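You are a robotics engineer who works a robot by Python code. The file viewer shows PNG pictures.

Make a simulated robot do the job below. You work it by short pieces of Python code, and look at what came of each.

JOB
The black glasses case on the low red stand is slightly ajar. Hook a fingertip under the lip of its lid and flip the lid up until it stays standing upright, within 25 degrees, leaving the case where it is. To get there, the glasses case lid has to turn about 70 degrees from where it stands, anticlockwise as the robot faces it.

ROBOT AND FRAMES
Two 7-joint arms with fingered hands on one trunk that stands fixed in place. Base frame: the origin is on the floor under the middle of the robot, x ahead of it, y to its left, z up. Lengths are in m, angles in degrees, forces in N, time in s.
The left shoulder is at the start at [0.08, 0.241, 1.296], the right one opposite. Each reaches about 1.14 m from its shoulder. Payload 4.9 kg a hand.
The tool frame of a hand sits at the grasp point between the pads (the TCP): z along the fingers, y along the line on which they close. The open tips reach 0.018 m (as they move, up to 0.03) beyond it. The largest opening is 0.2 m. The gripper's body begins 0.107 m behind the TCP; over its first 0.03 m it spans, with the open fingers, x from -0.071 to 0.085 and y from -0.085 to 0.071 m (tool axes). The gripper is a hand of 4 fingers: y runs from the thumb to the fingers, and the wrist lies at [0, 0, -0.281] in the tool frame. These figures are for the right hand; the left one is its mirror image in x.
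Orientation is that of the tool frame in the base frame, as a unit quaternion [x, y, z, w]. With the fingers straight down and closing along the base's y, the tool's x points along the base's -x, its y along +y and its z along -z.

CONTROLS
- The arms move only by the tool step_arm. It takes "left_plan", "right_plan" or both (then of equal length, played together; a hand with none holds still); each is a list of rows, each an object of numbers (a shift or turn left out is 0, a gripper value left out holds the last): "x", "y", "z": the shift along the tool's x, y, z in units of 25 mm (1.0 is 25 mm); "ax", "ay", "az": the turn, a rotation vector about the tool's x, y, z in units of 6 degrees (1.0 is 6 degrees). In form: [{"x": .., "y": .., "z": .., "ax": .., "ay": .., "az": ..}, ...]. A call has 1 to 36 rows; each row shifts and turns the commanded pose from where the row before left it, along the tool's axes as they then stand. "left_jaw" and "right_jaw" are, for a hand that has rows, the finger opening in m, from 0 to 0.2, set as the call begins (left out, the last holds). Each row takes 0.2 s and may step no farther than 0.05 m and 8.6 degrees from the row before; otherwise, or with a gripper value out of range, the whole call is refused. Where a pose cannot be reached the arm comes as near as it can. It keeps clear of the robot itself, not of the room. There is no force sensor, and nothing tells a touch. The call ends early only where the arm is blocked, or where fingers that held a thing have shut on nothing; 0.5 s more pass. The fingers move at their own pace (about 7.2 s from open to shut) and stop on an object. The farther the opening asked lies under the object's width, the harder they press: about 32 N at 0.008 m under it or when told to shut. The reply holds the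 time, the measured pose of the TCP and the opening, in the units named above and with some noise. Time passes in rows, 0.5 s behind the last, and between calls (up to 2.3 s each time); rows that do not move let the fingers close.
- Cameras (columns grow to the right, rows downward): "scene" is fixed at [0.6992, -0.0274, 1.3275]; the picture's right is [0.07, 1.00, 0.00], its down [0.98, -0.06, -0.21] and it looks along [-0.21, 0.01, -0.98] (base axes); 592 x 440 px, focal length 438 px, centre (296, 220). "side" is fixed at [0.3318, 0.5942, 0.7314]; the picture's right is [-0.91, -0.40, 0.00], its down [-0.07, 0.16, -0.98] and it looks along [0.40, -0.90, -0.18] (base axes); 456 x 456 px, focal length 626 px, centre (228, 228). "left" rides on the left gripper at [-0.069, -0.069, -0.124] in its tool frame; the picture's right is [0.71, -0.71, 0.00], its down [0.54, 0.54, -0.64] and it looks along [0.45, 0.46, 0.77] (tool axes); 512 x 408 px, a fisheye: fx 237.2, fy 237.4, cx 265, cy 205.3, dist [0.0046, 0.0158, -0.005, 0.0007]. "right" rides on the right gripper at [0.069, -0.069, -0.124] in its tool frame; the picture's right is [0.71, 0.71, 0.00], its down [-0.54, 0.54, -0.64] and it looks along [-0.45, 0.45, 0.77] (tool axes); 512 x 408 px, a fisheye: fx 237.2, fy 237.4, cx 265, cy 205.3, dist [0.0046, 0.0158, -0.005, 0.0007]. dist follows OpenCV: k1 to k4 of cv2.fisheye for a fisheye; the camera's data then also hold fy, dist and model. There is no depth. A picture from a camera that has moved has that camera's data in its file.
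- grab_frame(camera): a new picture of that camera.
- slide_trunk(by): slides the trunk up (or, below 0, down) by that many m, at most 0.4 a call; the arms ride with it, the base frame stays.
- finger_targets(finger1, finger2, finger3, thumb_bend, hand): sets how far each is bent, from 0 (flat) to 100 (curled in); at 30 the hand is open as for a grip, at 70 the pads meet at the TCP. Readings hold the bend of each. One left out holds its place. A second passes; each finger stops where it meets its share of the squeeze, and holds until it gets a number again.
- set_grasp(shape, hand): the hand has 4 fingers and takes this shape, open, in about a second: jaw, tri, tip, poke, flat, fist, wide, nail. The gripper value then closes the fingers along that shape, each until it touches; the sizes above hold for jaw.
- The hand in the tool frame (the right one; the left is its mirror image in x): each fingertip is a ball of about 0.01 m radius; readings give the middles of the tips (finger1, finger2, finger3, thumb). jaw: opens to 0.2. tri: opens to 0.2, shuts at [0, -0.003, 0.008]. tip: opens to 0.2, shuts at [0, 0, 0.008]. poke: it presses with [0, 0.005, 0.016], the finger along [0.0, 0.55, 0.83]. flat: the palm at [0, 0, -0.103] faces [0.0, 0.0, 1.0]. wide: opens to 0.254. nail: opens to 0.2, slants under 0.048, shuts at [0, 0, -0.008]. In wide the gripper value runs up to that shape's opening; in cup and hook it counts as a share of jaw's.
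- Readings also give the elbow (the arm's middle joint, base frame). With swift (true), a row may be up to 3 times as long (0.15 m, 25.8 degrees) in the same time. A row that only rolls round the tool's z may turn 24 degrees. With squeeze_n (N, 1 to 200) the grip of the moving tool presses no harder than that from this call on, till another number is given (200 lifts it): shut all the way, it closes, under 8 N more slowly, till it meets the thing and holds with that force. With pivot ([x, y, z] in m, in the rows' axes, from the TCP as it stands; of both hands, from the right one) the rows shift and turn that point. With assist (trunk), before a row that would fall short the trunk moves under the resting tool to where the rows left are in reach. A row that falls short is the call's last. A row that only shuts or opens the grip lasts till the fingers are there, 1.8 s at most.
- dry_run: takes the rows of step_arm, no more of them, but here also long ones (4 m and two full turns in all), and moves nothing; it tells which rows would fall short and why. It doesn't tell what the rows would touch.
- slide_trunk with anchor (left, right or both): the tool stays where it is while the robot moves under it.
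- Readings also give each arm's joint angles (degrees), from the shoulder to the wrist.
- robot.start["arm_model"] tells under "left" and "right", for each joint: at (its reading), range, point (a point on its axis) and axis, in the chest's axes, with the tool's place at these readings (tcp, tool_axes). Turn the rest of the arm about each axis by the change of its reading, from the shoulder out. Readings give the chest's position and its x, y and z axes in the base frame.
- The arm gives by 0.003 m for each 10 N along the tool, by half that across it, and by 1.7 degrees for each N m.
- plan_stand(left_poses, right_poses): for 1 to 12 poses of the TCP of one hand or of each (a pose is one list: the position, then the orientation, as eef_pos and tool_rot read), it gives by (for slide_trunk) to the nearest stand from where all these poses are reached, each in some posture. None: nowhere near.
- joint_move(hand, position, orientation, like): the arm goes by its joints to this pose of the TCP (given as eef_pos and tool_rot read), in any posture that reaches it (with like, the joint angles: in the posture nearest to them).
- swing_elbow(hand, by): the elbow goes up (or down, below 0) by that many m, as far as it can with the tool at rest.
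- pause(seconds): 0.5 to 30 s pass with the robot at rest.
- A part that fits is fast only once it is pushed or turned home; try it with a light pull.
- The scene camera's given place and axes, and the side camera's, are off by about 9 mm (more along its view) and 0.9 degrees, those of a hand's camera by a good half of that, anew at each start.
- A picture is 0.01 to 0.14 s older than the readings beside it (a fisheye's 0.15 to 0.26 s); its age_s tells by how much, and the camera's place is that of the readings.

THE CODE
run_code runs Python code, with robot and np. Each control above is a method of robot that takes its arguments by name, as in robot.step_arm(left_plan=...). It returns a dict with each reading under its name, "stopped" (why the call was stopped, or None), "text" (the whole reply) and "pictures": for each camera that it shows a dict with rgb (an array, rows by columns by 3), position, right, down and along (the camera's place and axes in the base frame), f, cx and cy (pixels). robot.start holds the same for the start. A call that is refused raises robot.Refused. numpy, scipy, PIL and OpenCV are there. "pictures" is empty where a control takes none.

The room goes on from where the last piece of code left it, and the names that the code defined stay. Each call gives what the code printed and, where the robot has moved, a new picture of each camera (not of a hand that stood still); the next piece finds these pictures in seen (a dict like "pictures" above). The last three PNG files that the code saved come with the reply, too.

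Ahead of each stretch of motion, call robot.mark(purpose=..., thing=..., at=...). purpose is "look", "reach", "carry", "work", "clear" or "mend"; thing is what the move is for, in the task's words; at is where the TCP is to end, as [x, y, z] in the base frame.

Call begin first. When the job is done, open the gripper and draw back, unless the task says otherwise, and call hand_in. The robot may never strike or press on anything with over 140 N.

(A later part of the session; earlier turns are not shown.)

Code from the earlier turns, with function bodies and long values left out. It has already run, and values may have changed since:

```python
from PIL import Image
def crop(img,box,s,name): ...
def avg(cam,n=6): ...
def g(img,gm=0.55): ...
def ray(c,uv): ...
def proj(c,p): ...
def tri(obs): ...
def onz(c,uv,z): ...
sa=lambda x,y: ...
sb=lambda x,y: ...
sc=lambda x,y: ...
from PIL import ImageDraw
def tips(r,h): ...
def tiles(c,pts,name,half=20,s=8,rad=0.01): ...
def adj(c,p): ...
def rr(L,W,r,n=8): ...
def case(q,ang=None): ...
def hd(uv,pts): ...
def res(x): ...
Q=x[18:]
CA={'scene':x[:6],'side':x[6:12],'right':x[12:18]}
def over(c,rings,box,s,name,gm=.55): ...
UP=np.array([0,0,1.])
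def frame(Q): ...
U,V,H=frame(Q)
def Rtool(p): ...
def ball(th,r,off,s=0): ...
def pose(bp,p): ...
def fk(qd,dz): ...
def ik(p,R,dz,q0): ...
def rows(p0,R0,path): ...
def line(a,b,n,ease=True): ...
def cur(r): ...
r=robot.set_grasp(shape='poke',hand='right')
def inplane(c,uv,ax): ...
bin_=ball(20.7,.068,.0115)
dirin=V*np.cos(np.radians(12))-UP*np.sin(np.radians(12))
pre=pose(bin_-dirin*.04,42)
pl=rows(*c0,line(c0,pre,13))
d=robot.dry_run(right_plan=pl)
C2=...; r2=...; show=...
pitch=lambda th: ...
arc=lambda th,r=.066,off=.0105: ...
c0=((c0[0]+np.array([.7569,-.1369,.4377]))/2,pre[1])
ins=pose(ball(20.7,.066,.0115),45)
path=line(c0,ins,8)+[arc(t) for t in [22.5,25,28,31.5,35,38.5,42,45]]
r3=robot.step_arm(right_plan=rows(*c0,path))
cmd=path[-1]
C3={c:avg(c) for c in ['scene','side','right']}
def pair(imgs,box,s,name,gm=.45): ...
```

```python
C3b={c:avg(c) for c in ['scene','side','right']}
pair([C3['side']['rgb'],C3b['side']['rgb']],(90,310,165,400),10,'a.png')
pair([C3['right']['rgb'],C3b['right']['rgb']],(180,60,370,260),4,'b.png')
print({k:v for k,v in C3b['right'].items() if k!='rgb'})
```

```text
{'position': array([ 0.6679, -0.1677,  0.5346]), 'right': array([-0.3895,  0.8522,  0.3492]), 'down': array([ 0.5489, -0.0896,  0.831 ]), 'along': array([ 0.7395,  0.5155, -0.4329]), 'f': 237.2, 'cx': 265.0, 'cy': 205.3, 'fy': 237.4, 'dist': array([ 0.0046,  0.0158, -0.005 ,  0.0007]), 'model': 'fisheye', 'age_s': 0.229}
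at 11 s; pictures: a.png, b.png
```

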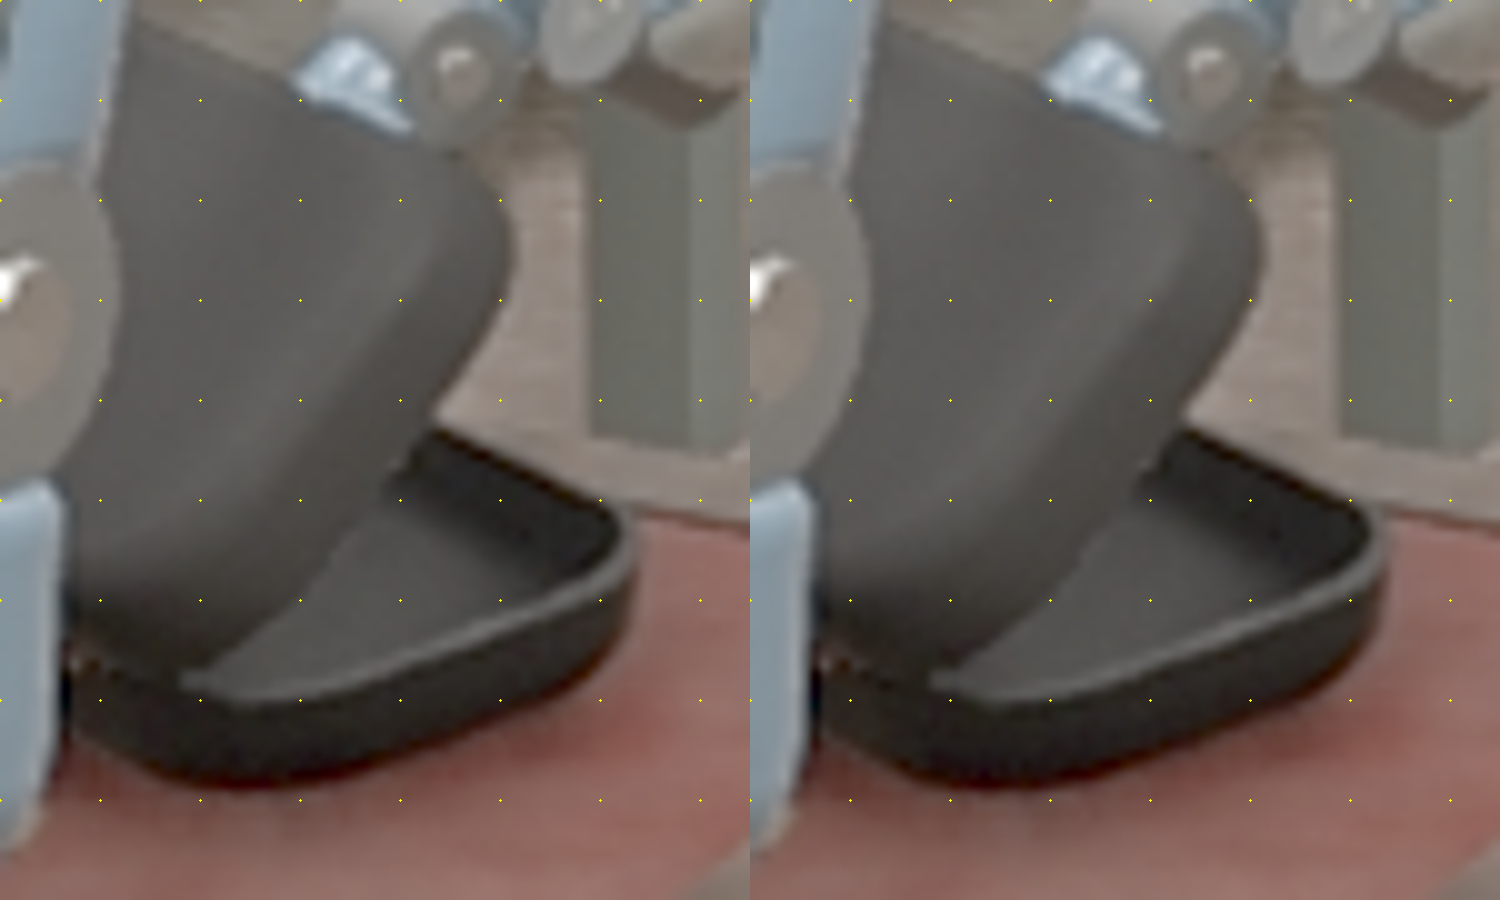

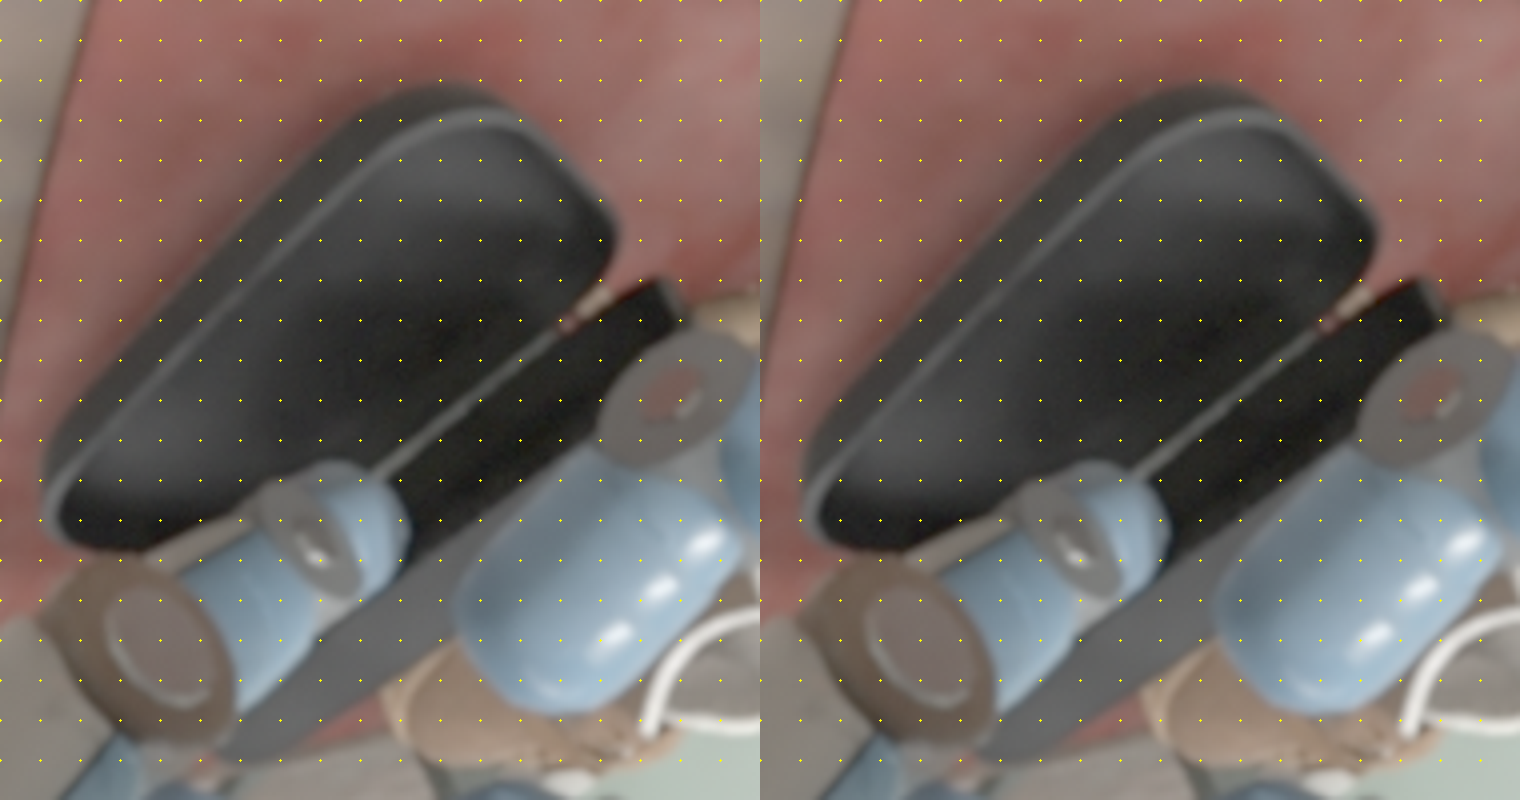

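```python
path=[arc(t) for t in [46.5,48.5,51,53.5,56,58.5,61,63,65]]
robot.mark(purpose='work',thing='glasses case lid',at=[float(a) for a in path[-1][0]])
r4=robot.step_arm(right_plan=rows(*cmd,path)); cmd=path[-1]
print(r4['stopped'],r4['right_eef_pos'],cmd[0],r4['right_fingertips'])
C4={c:avg(c) for c in ['scene','side','right']}; show(C4,r4,65)
```

```text
None [0.7893, -0.0669, 0.48] [ 0.789  -0.0683  0.4803] [[0.0337, 0.0002, -0.0382], [0.0001, 0.0344, -0.0381], [-0.0346, -0.0012, -0.0387], [-0.0003, 0.0, 0.009]]
at 13 s; pictures: scene, right, side, a.png, b.png, c.png
```

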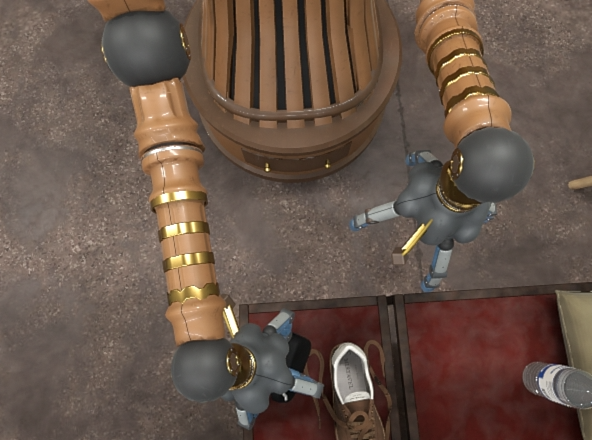

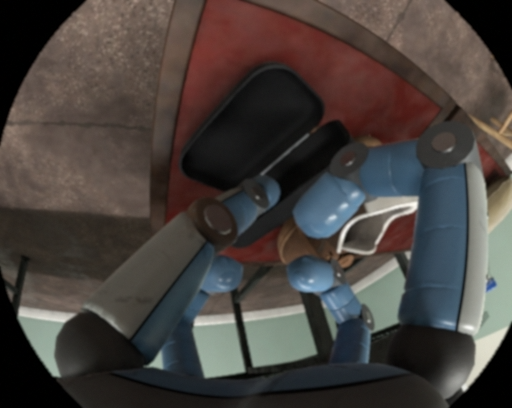

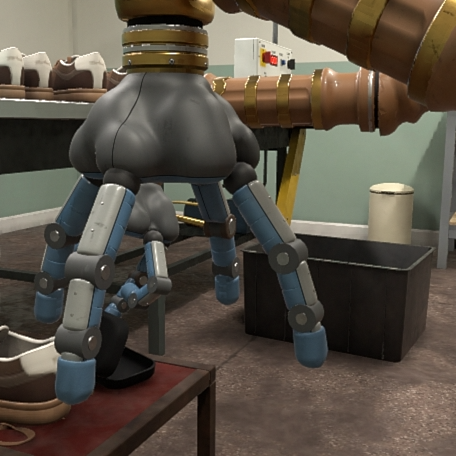

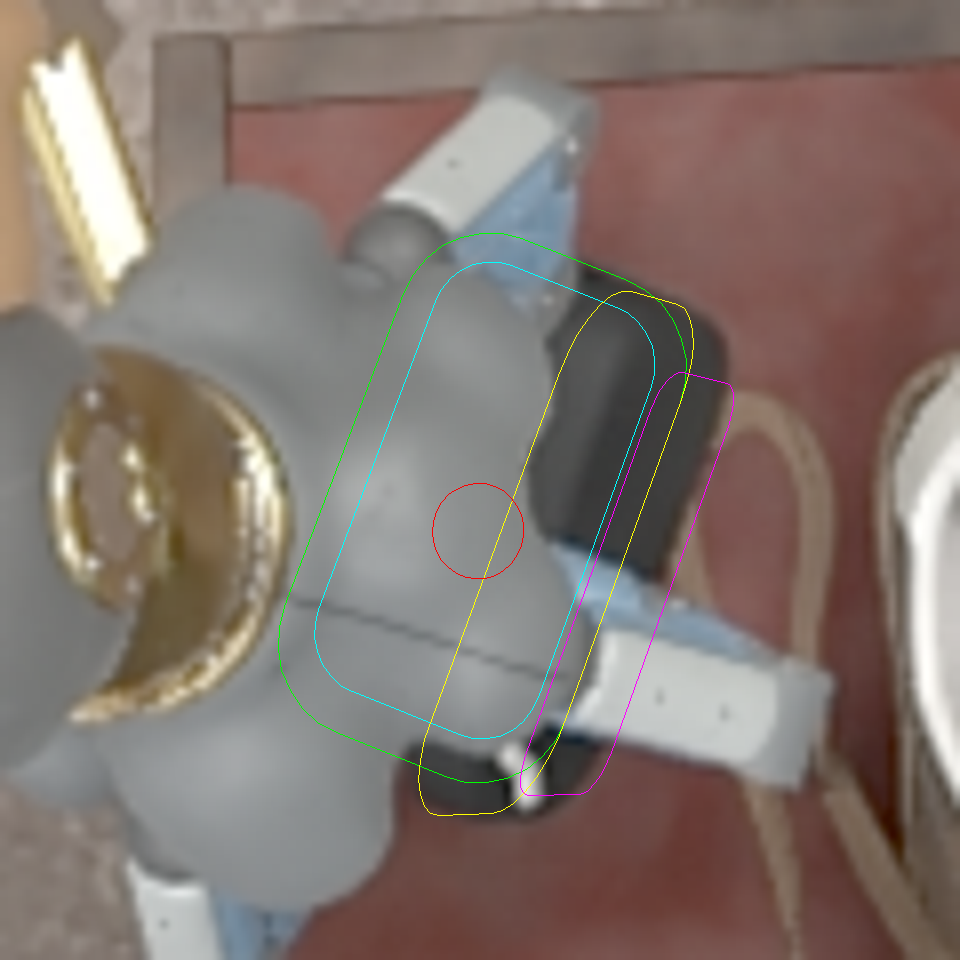

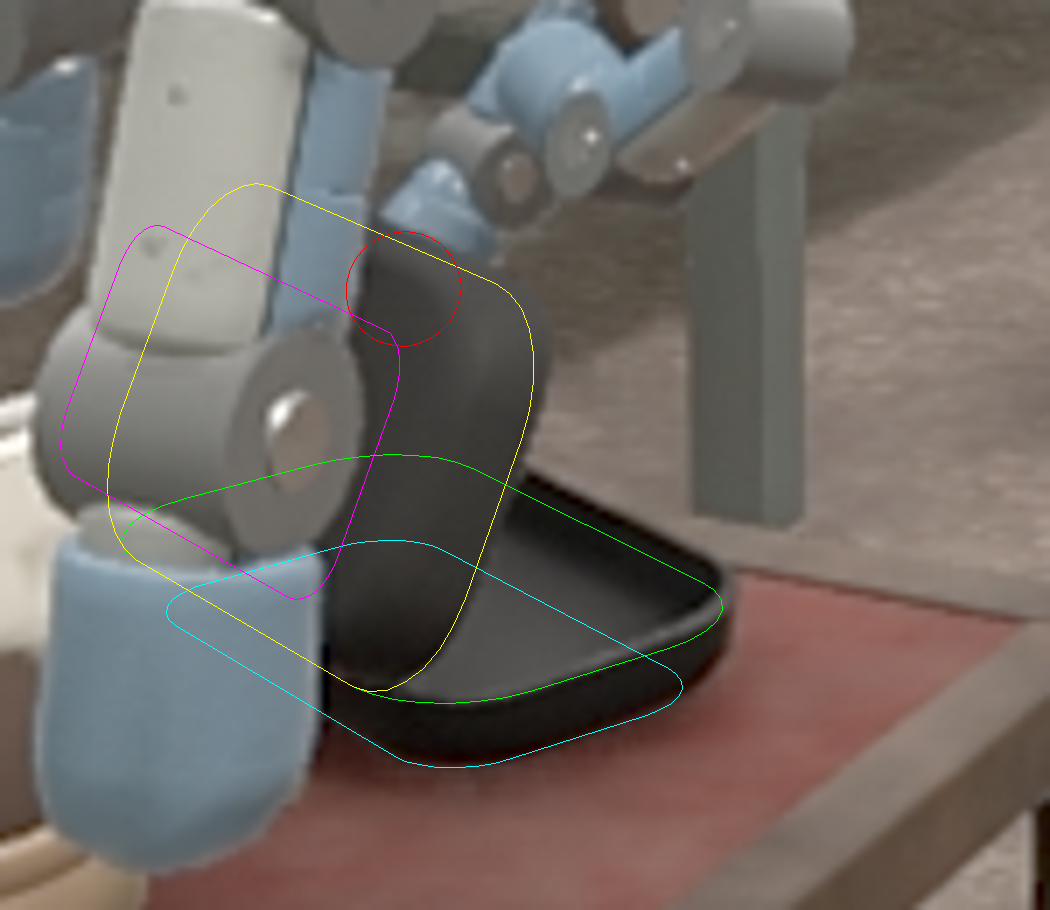

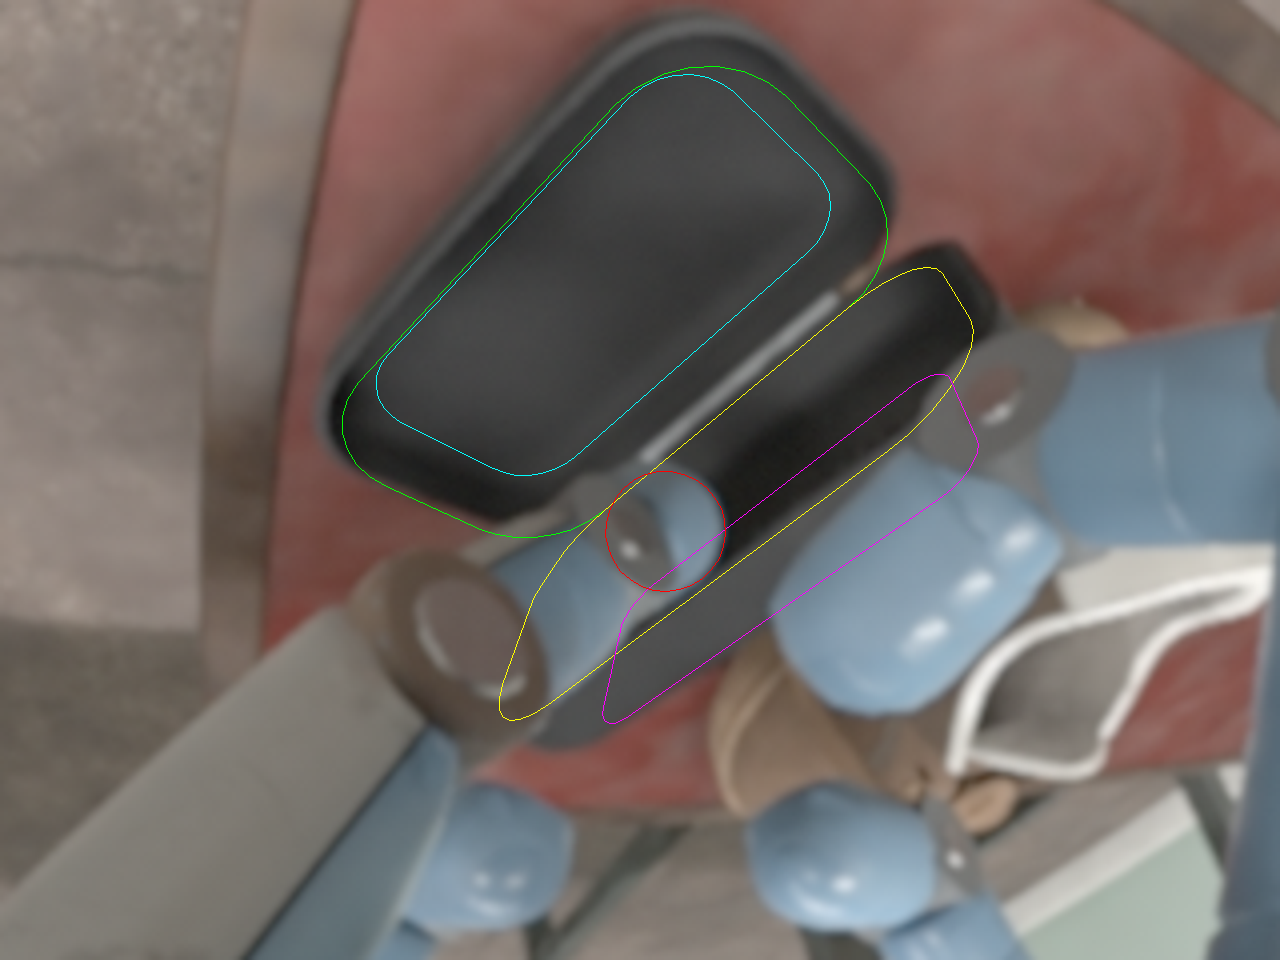

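```python
ths=[66.5,68.5,71,73.5,76,78.5,81,83.5,86,88.5,91,92.8,94]
path=[arc(t,r=.066-.0025*(t-65)/29) for t in ths]
robot.mark(purpose='work',thing='glasses case lid',at=[float(a) for a in path[-1][0]])
r5=robot.step_arm(right_plan=rows(*cmd,path)); cmd=path[-1]
print(r5['stopped'],r5['right_eef_pos'],cmd[0],r5['right_fingertips'])
C5={c:avg(c) for c in ['scene','side','right']}; show(C5,r5,93,(100,20,420,280))
```

```text
None [0.8051, -0.0359, 0.4896] [ 0.8032 -0.0372  0.4893] [[0.0337, 0.0002, -0.0382], [0.0001, 0.0344, -0.0381], [-0.0346, -0.0012, -0.0387], [-0.0003, 0.0, 0.009]]
at 17 s; pictures: scene, right, side, a.png, b.png, c.png
```

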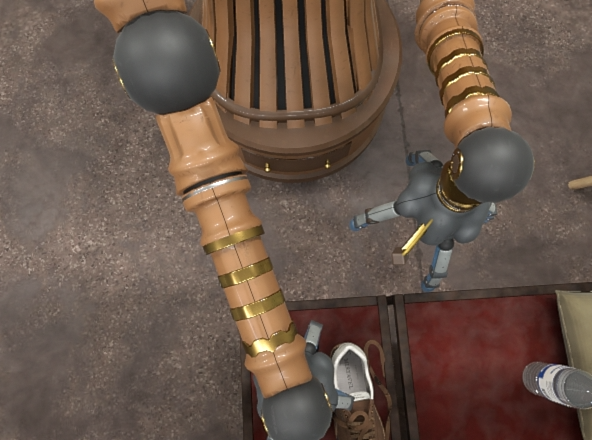

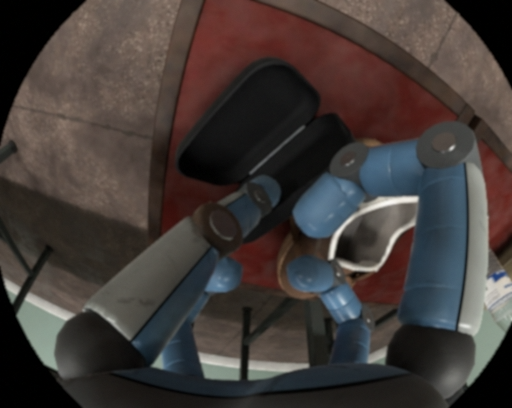

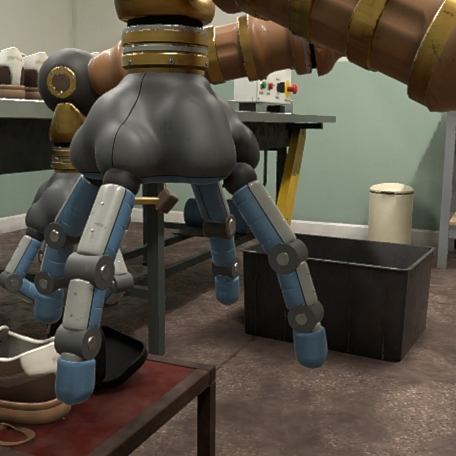

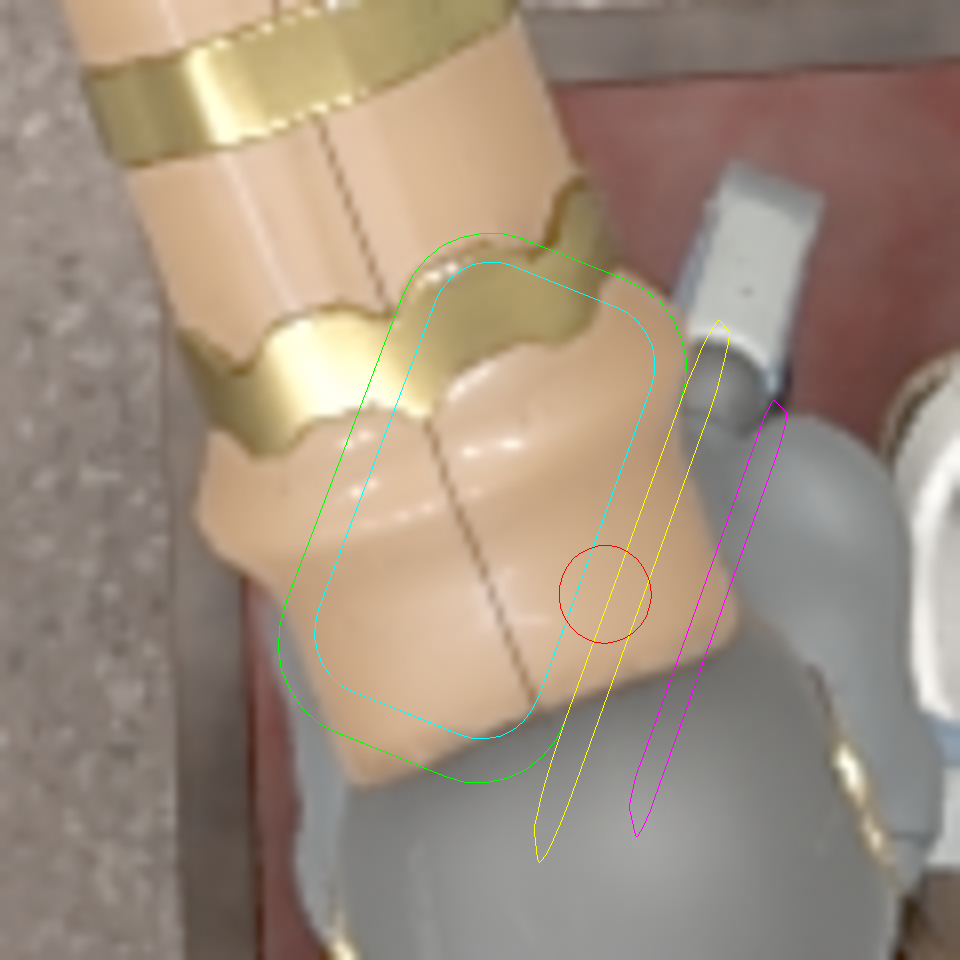

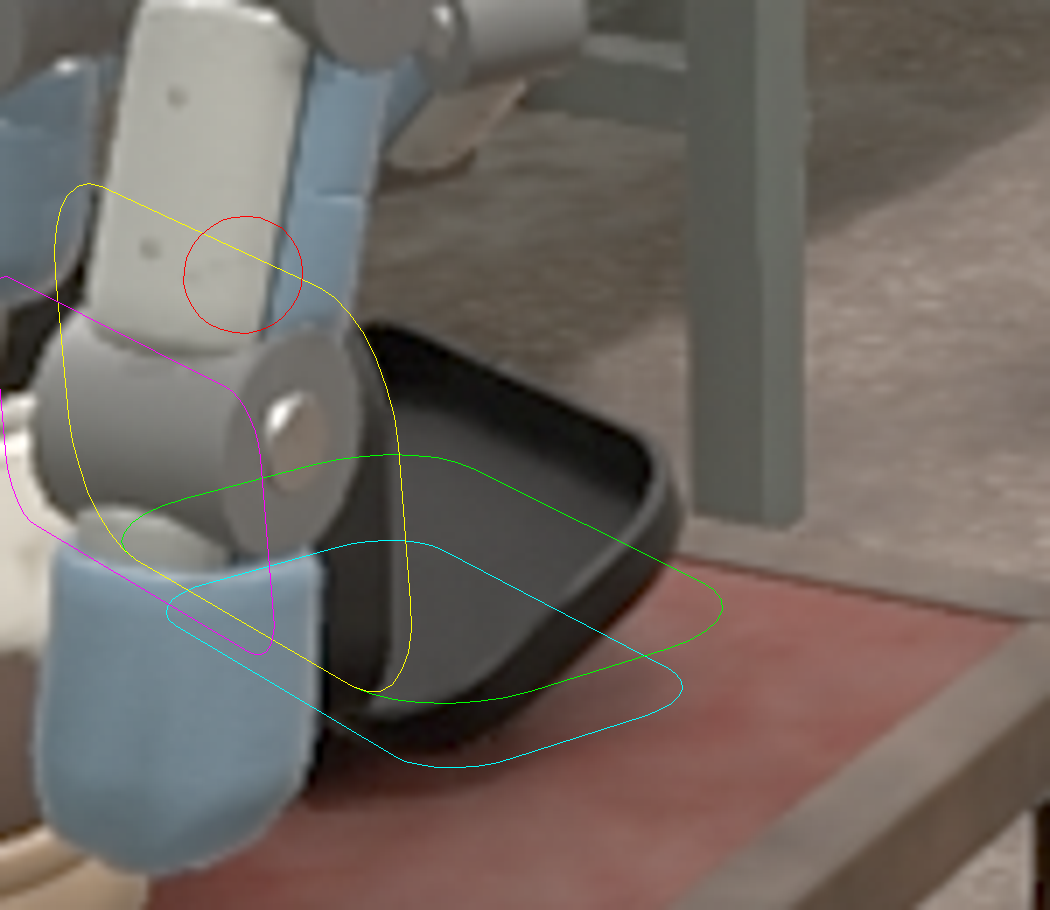

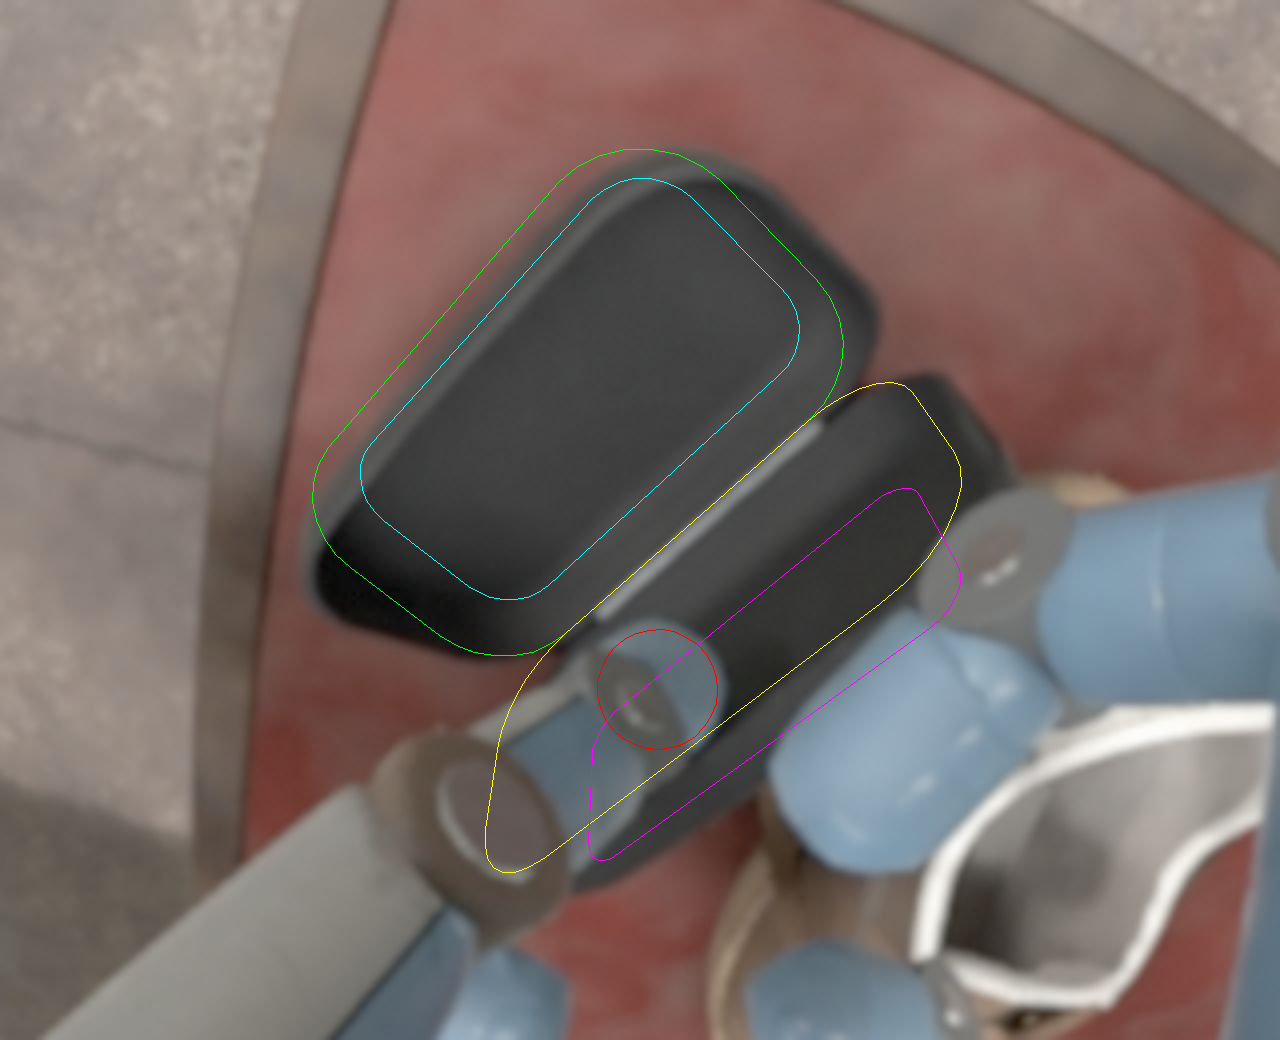

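```python
path=line(cmd,(cmd[0]+UP*.004,cmd[1]),6,False)
robot.mark(purpose='mend',thing='glasses case lid',at=[float(a) for a in path[-1][0]])
r6=robot.step_arm(right_plan=rows(*cmd,path)); cmd=path[-1]
print(r6['stopped'],r6['right_eef_pos'],cmd[0],r6['right_fingertips'],r6['right_bend'],r5['right_bend'])
C6={c:avg(c) for c in ['scene','side','right']}; show(C6,r6,93,(100,20,420,280))
pair([C5['side']['rgb'],C6['side']['rgb']],(85,310,165,400),9,'a.png')
```

```text
None [0.8041, -0.0373, 0.4933] [ 0.8032 -0.0372  0.4933] [[0.0337, 0.0002, -0.0382], [0.0001, 0.0344, -0.0381], [-0.0346, -0.0012, -0.0387], [-0.0003, 0.0, 0.009]] [75.0, 75.0, 75.0, 79.0] [75.0, 75.0, 75.0, 79.0]
at 18 s; pictures: scene, right, side, b.png, c.png, a.png
```

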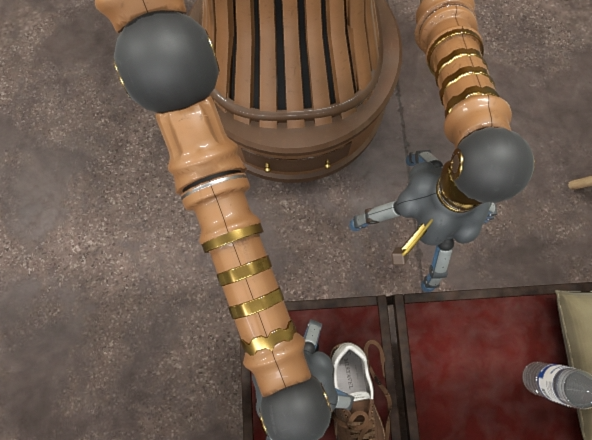

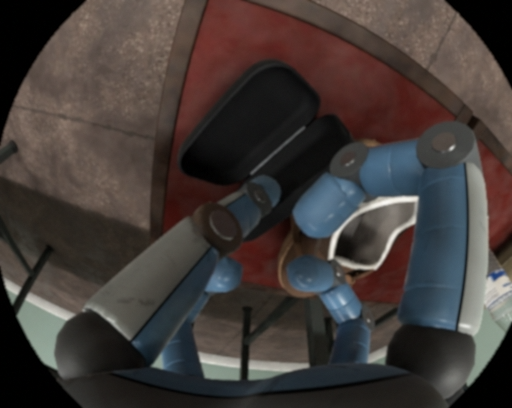

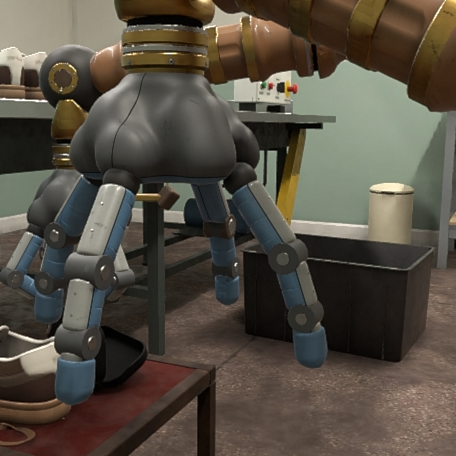

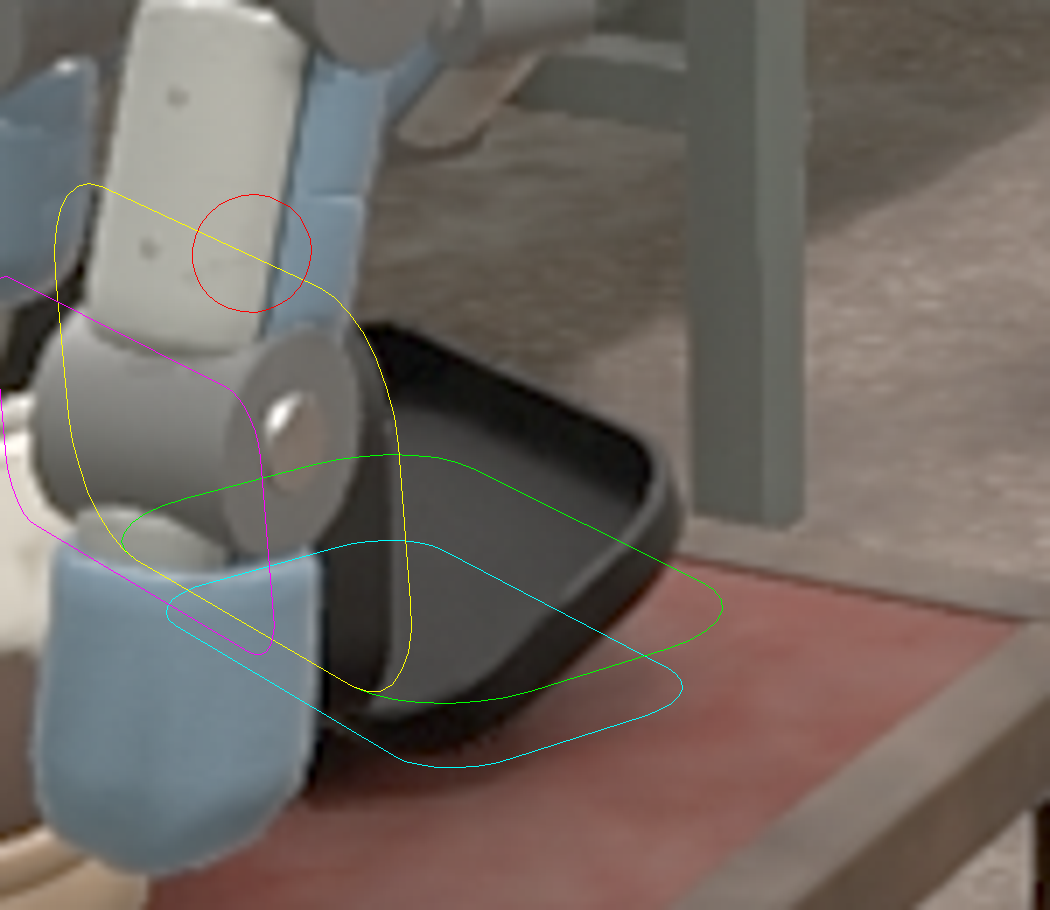

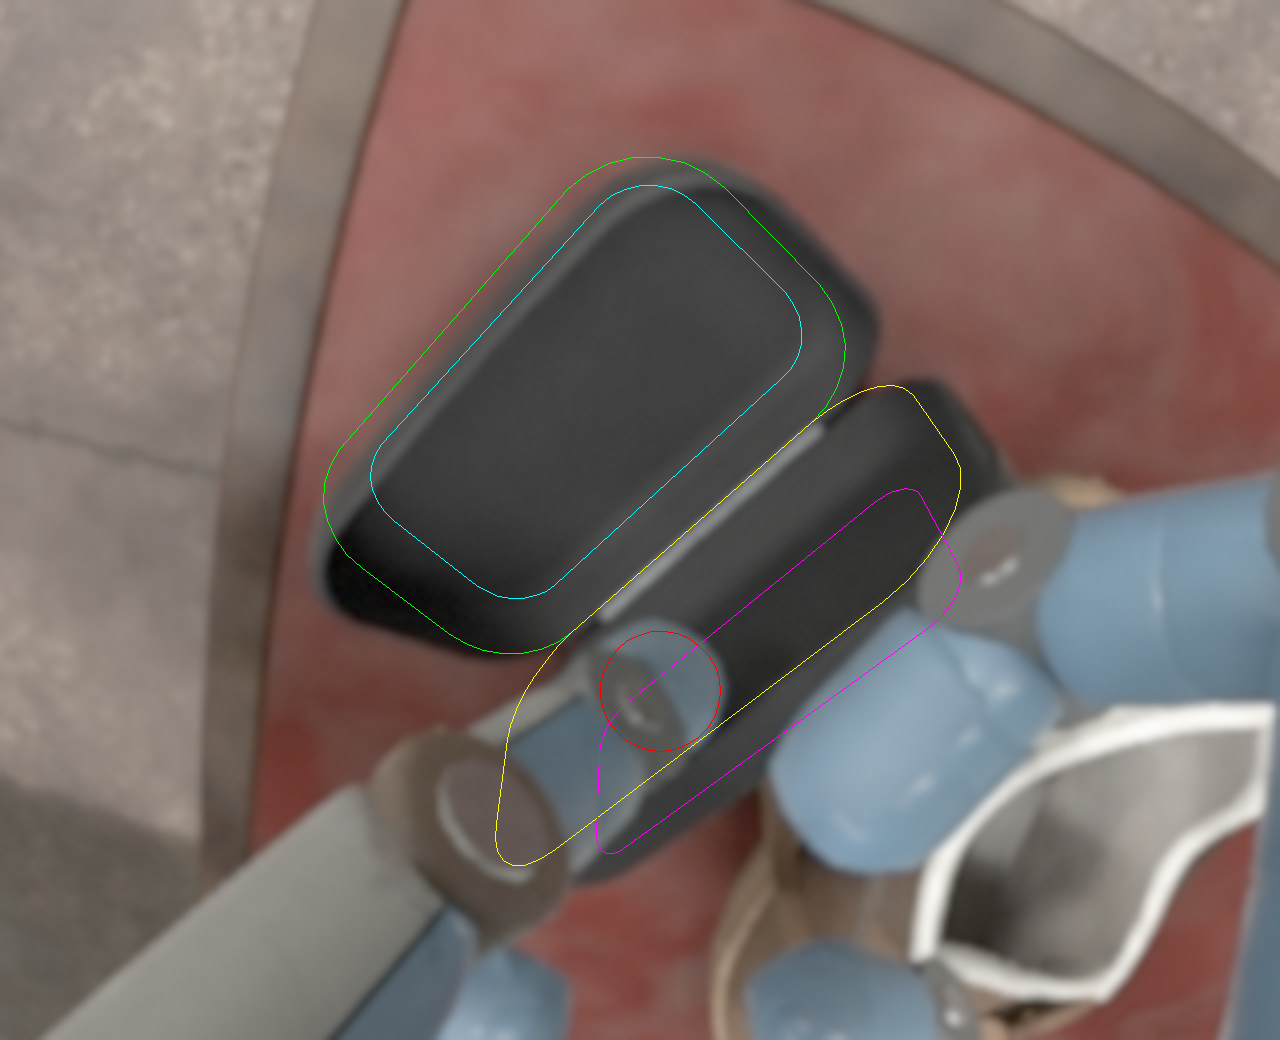

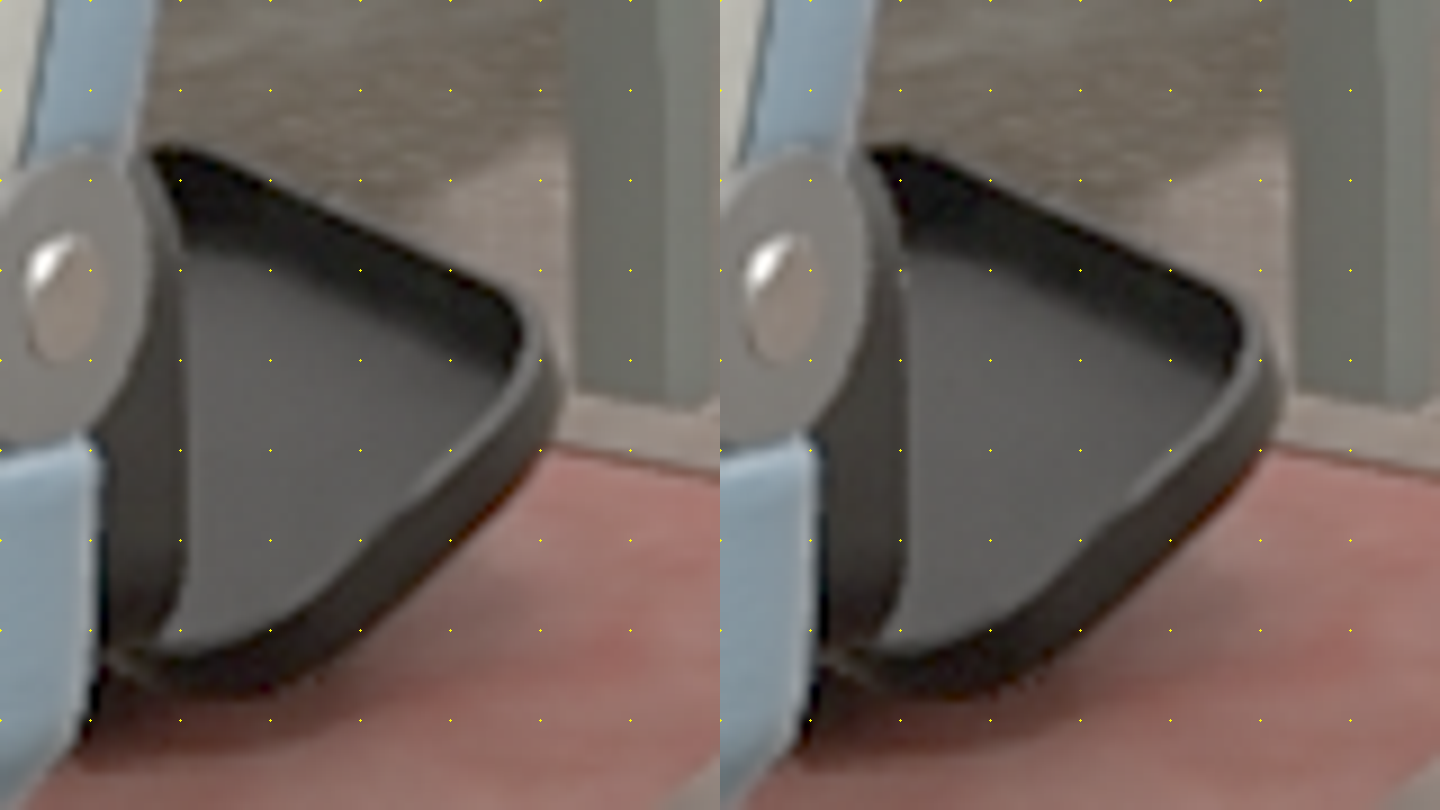

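```python
C6={c:avg(c,16) for c in ['scene','side','right']}
def st(img,hi=70): return (255*np.clip(img/hi,0,1)**.7).astype(np.uint8)
crop(st(C6['right']['rgb']),(170,50,370,260),6,'a.png')
crop(st(C6['side']['rgb'],110),(0,230,170,400),7,'b.png')
crop(st(C4['right']['rgb']),(170,50,370,260),6,'c.png')
```

```text
at 18 s; pictures: a.png, b.png, c.png
```

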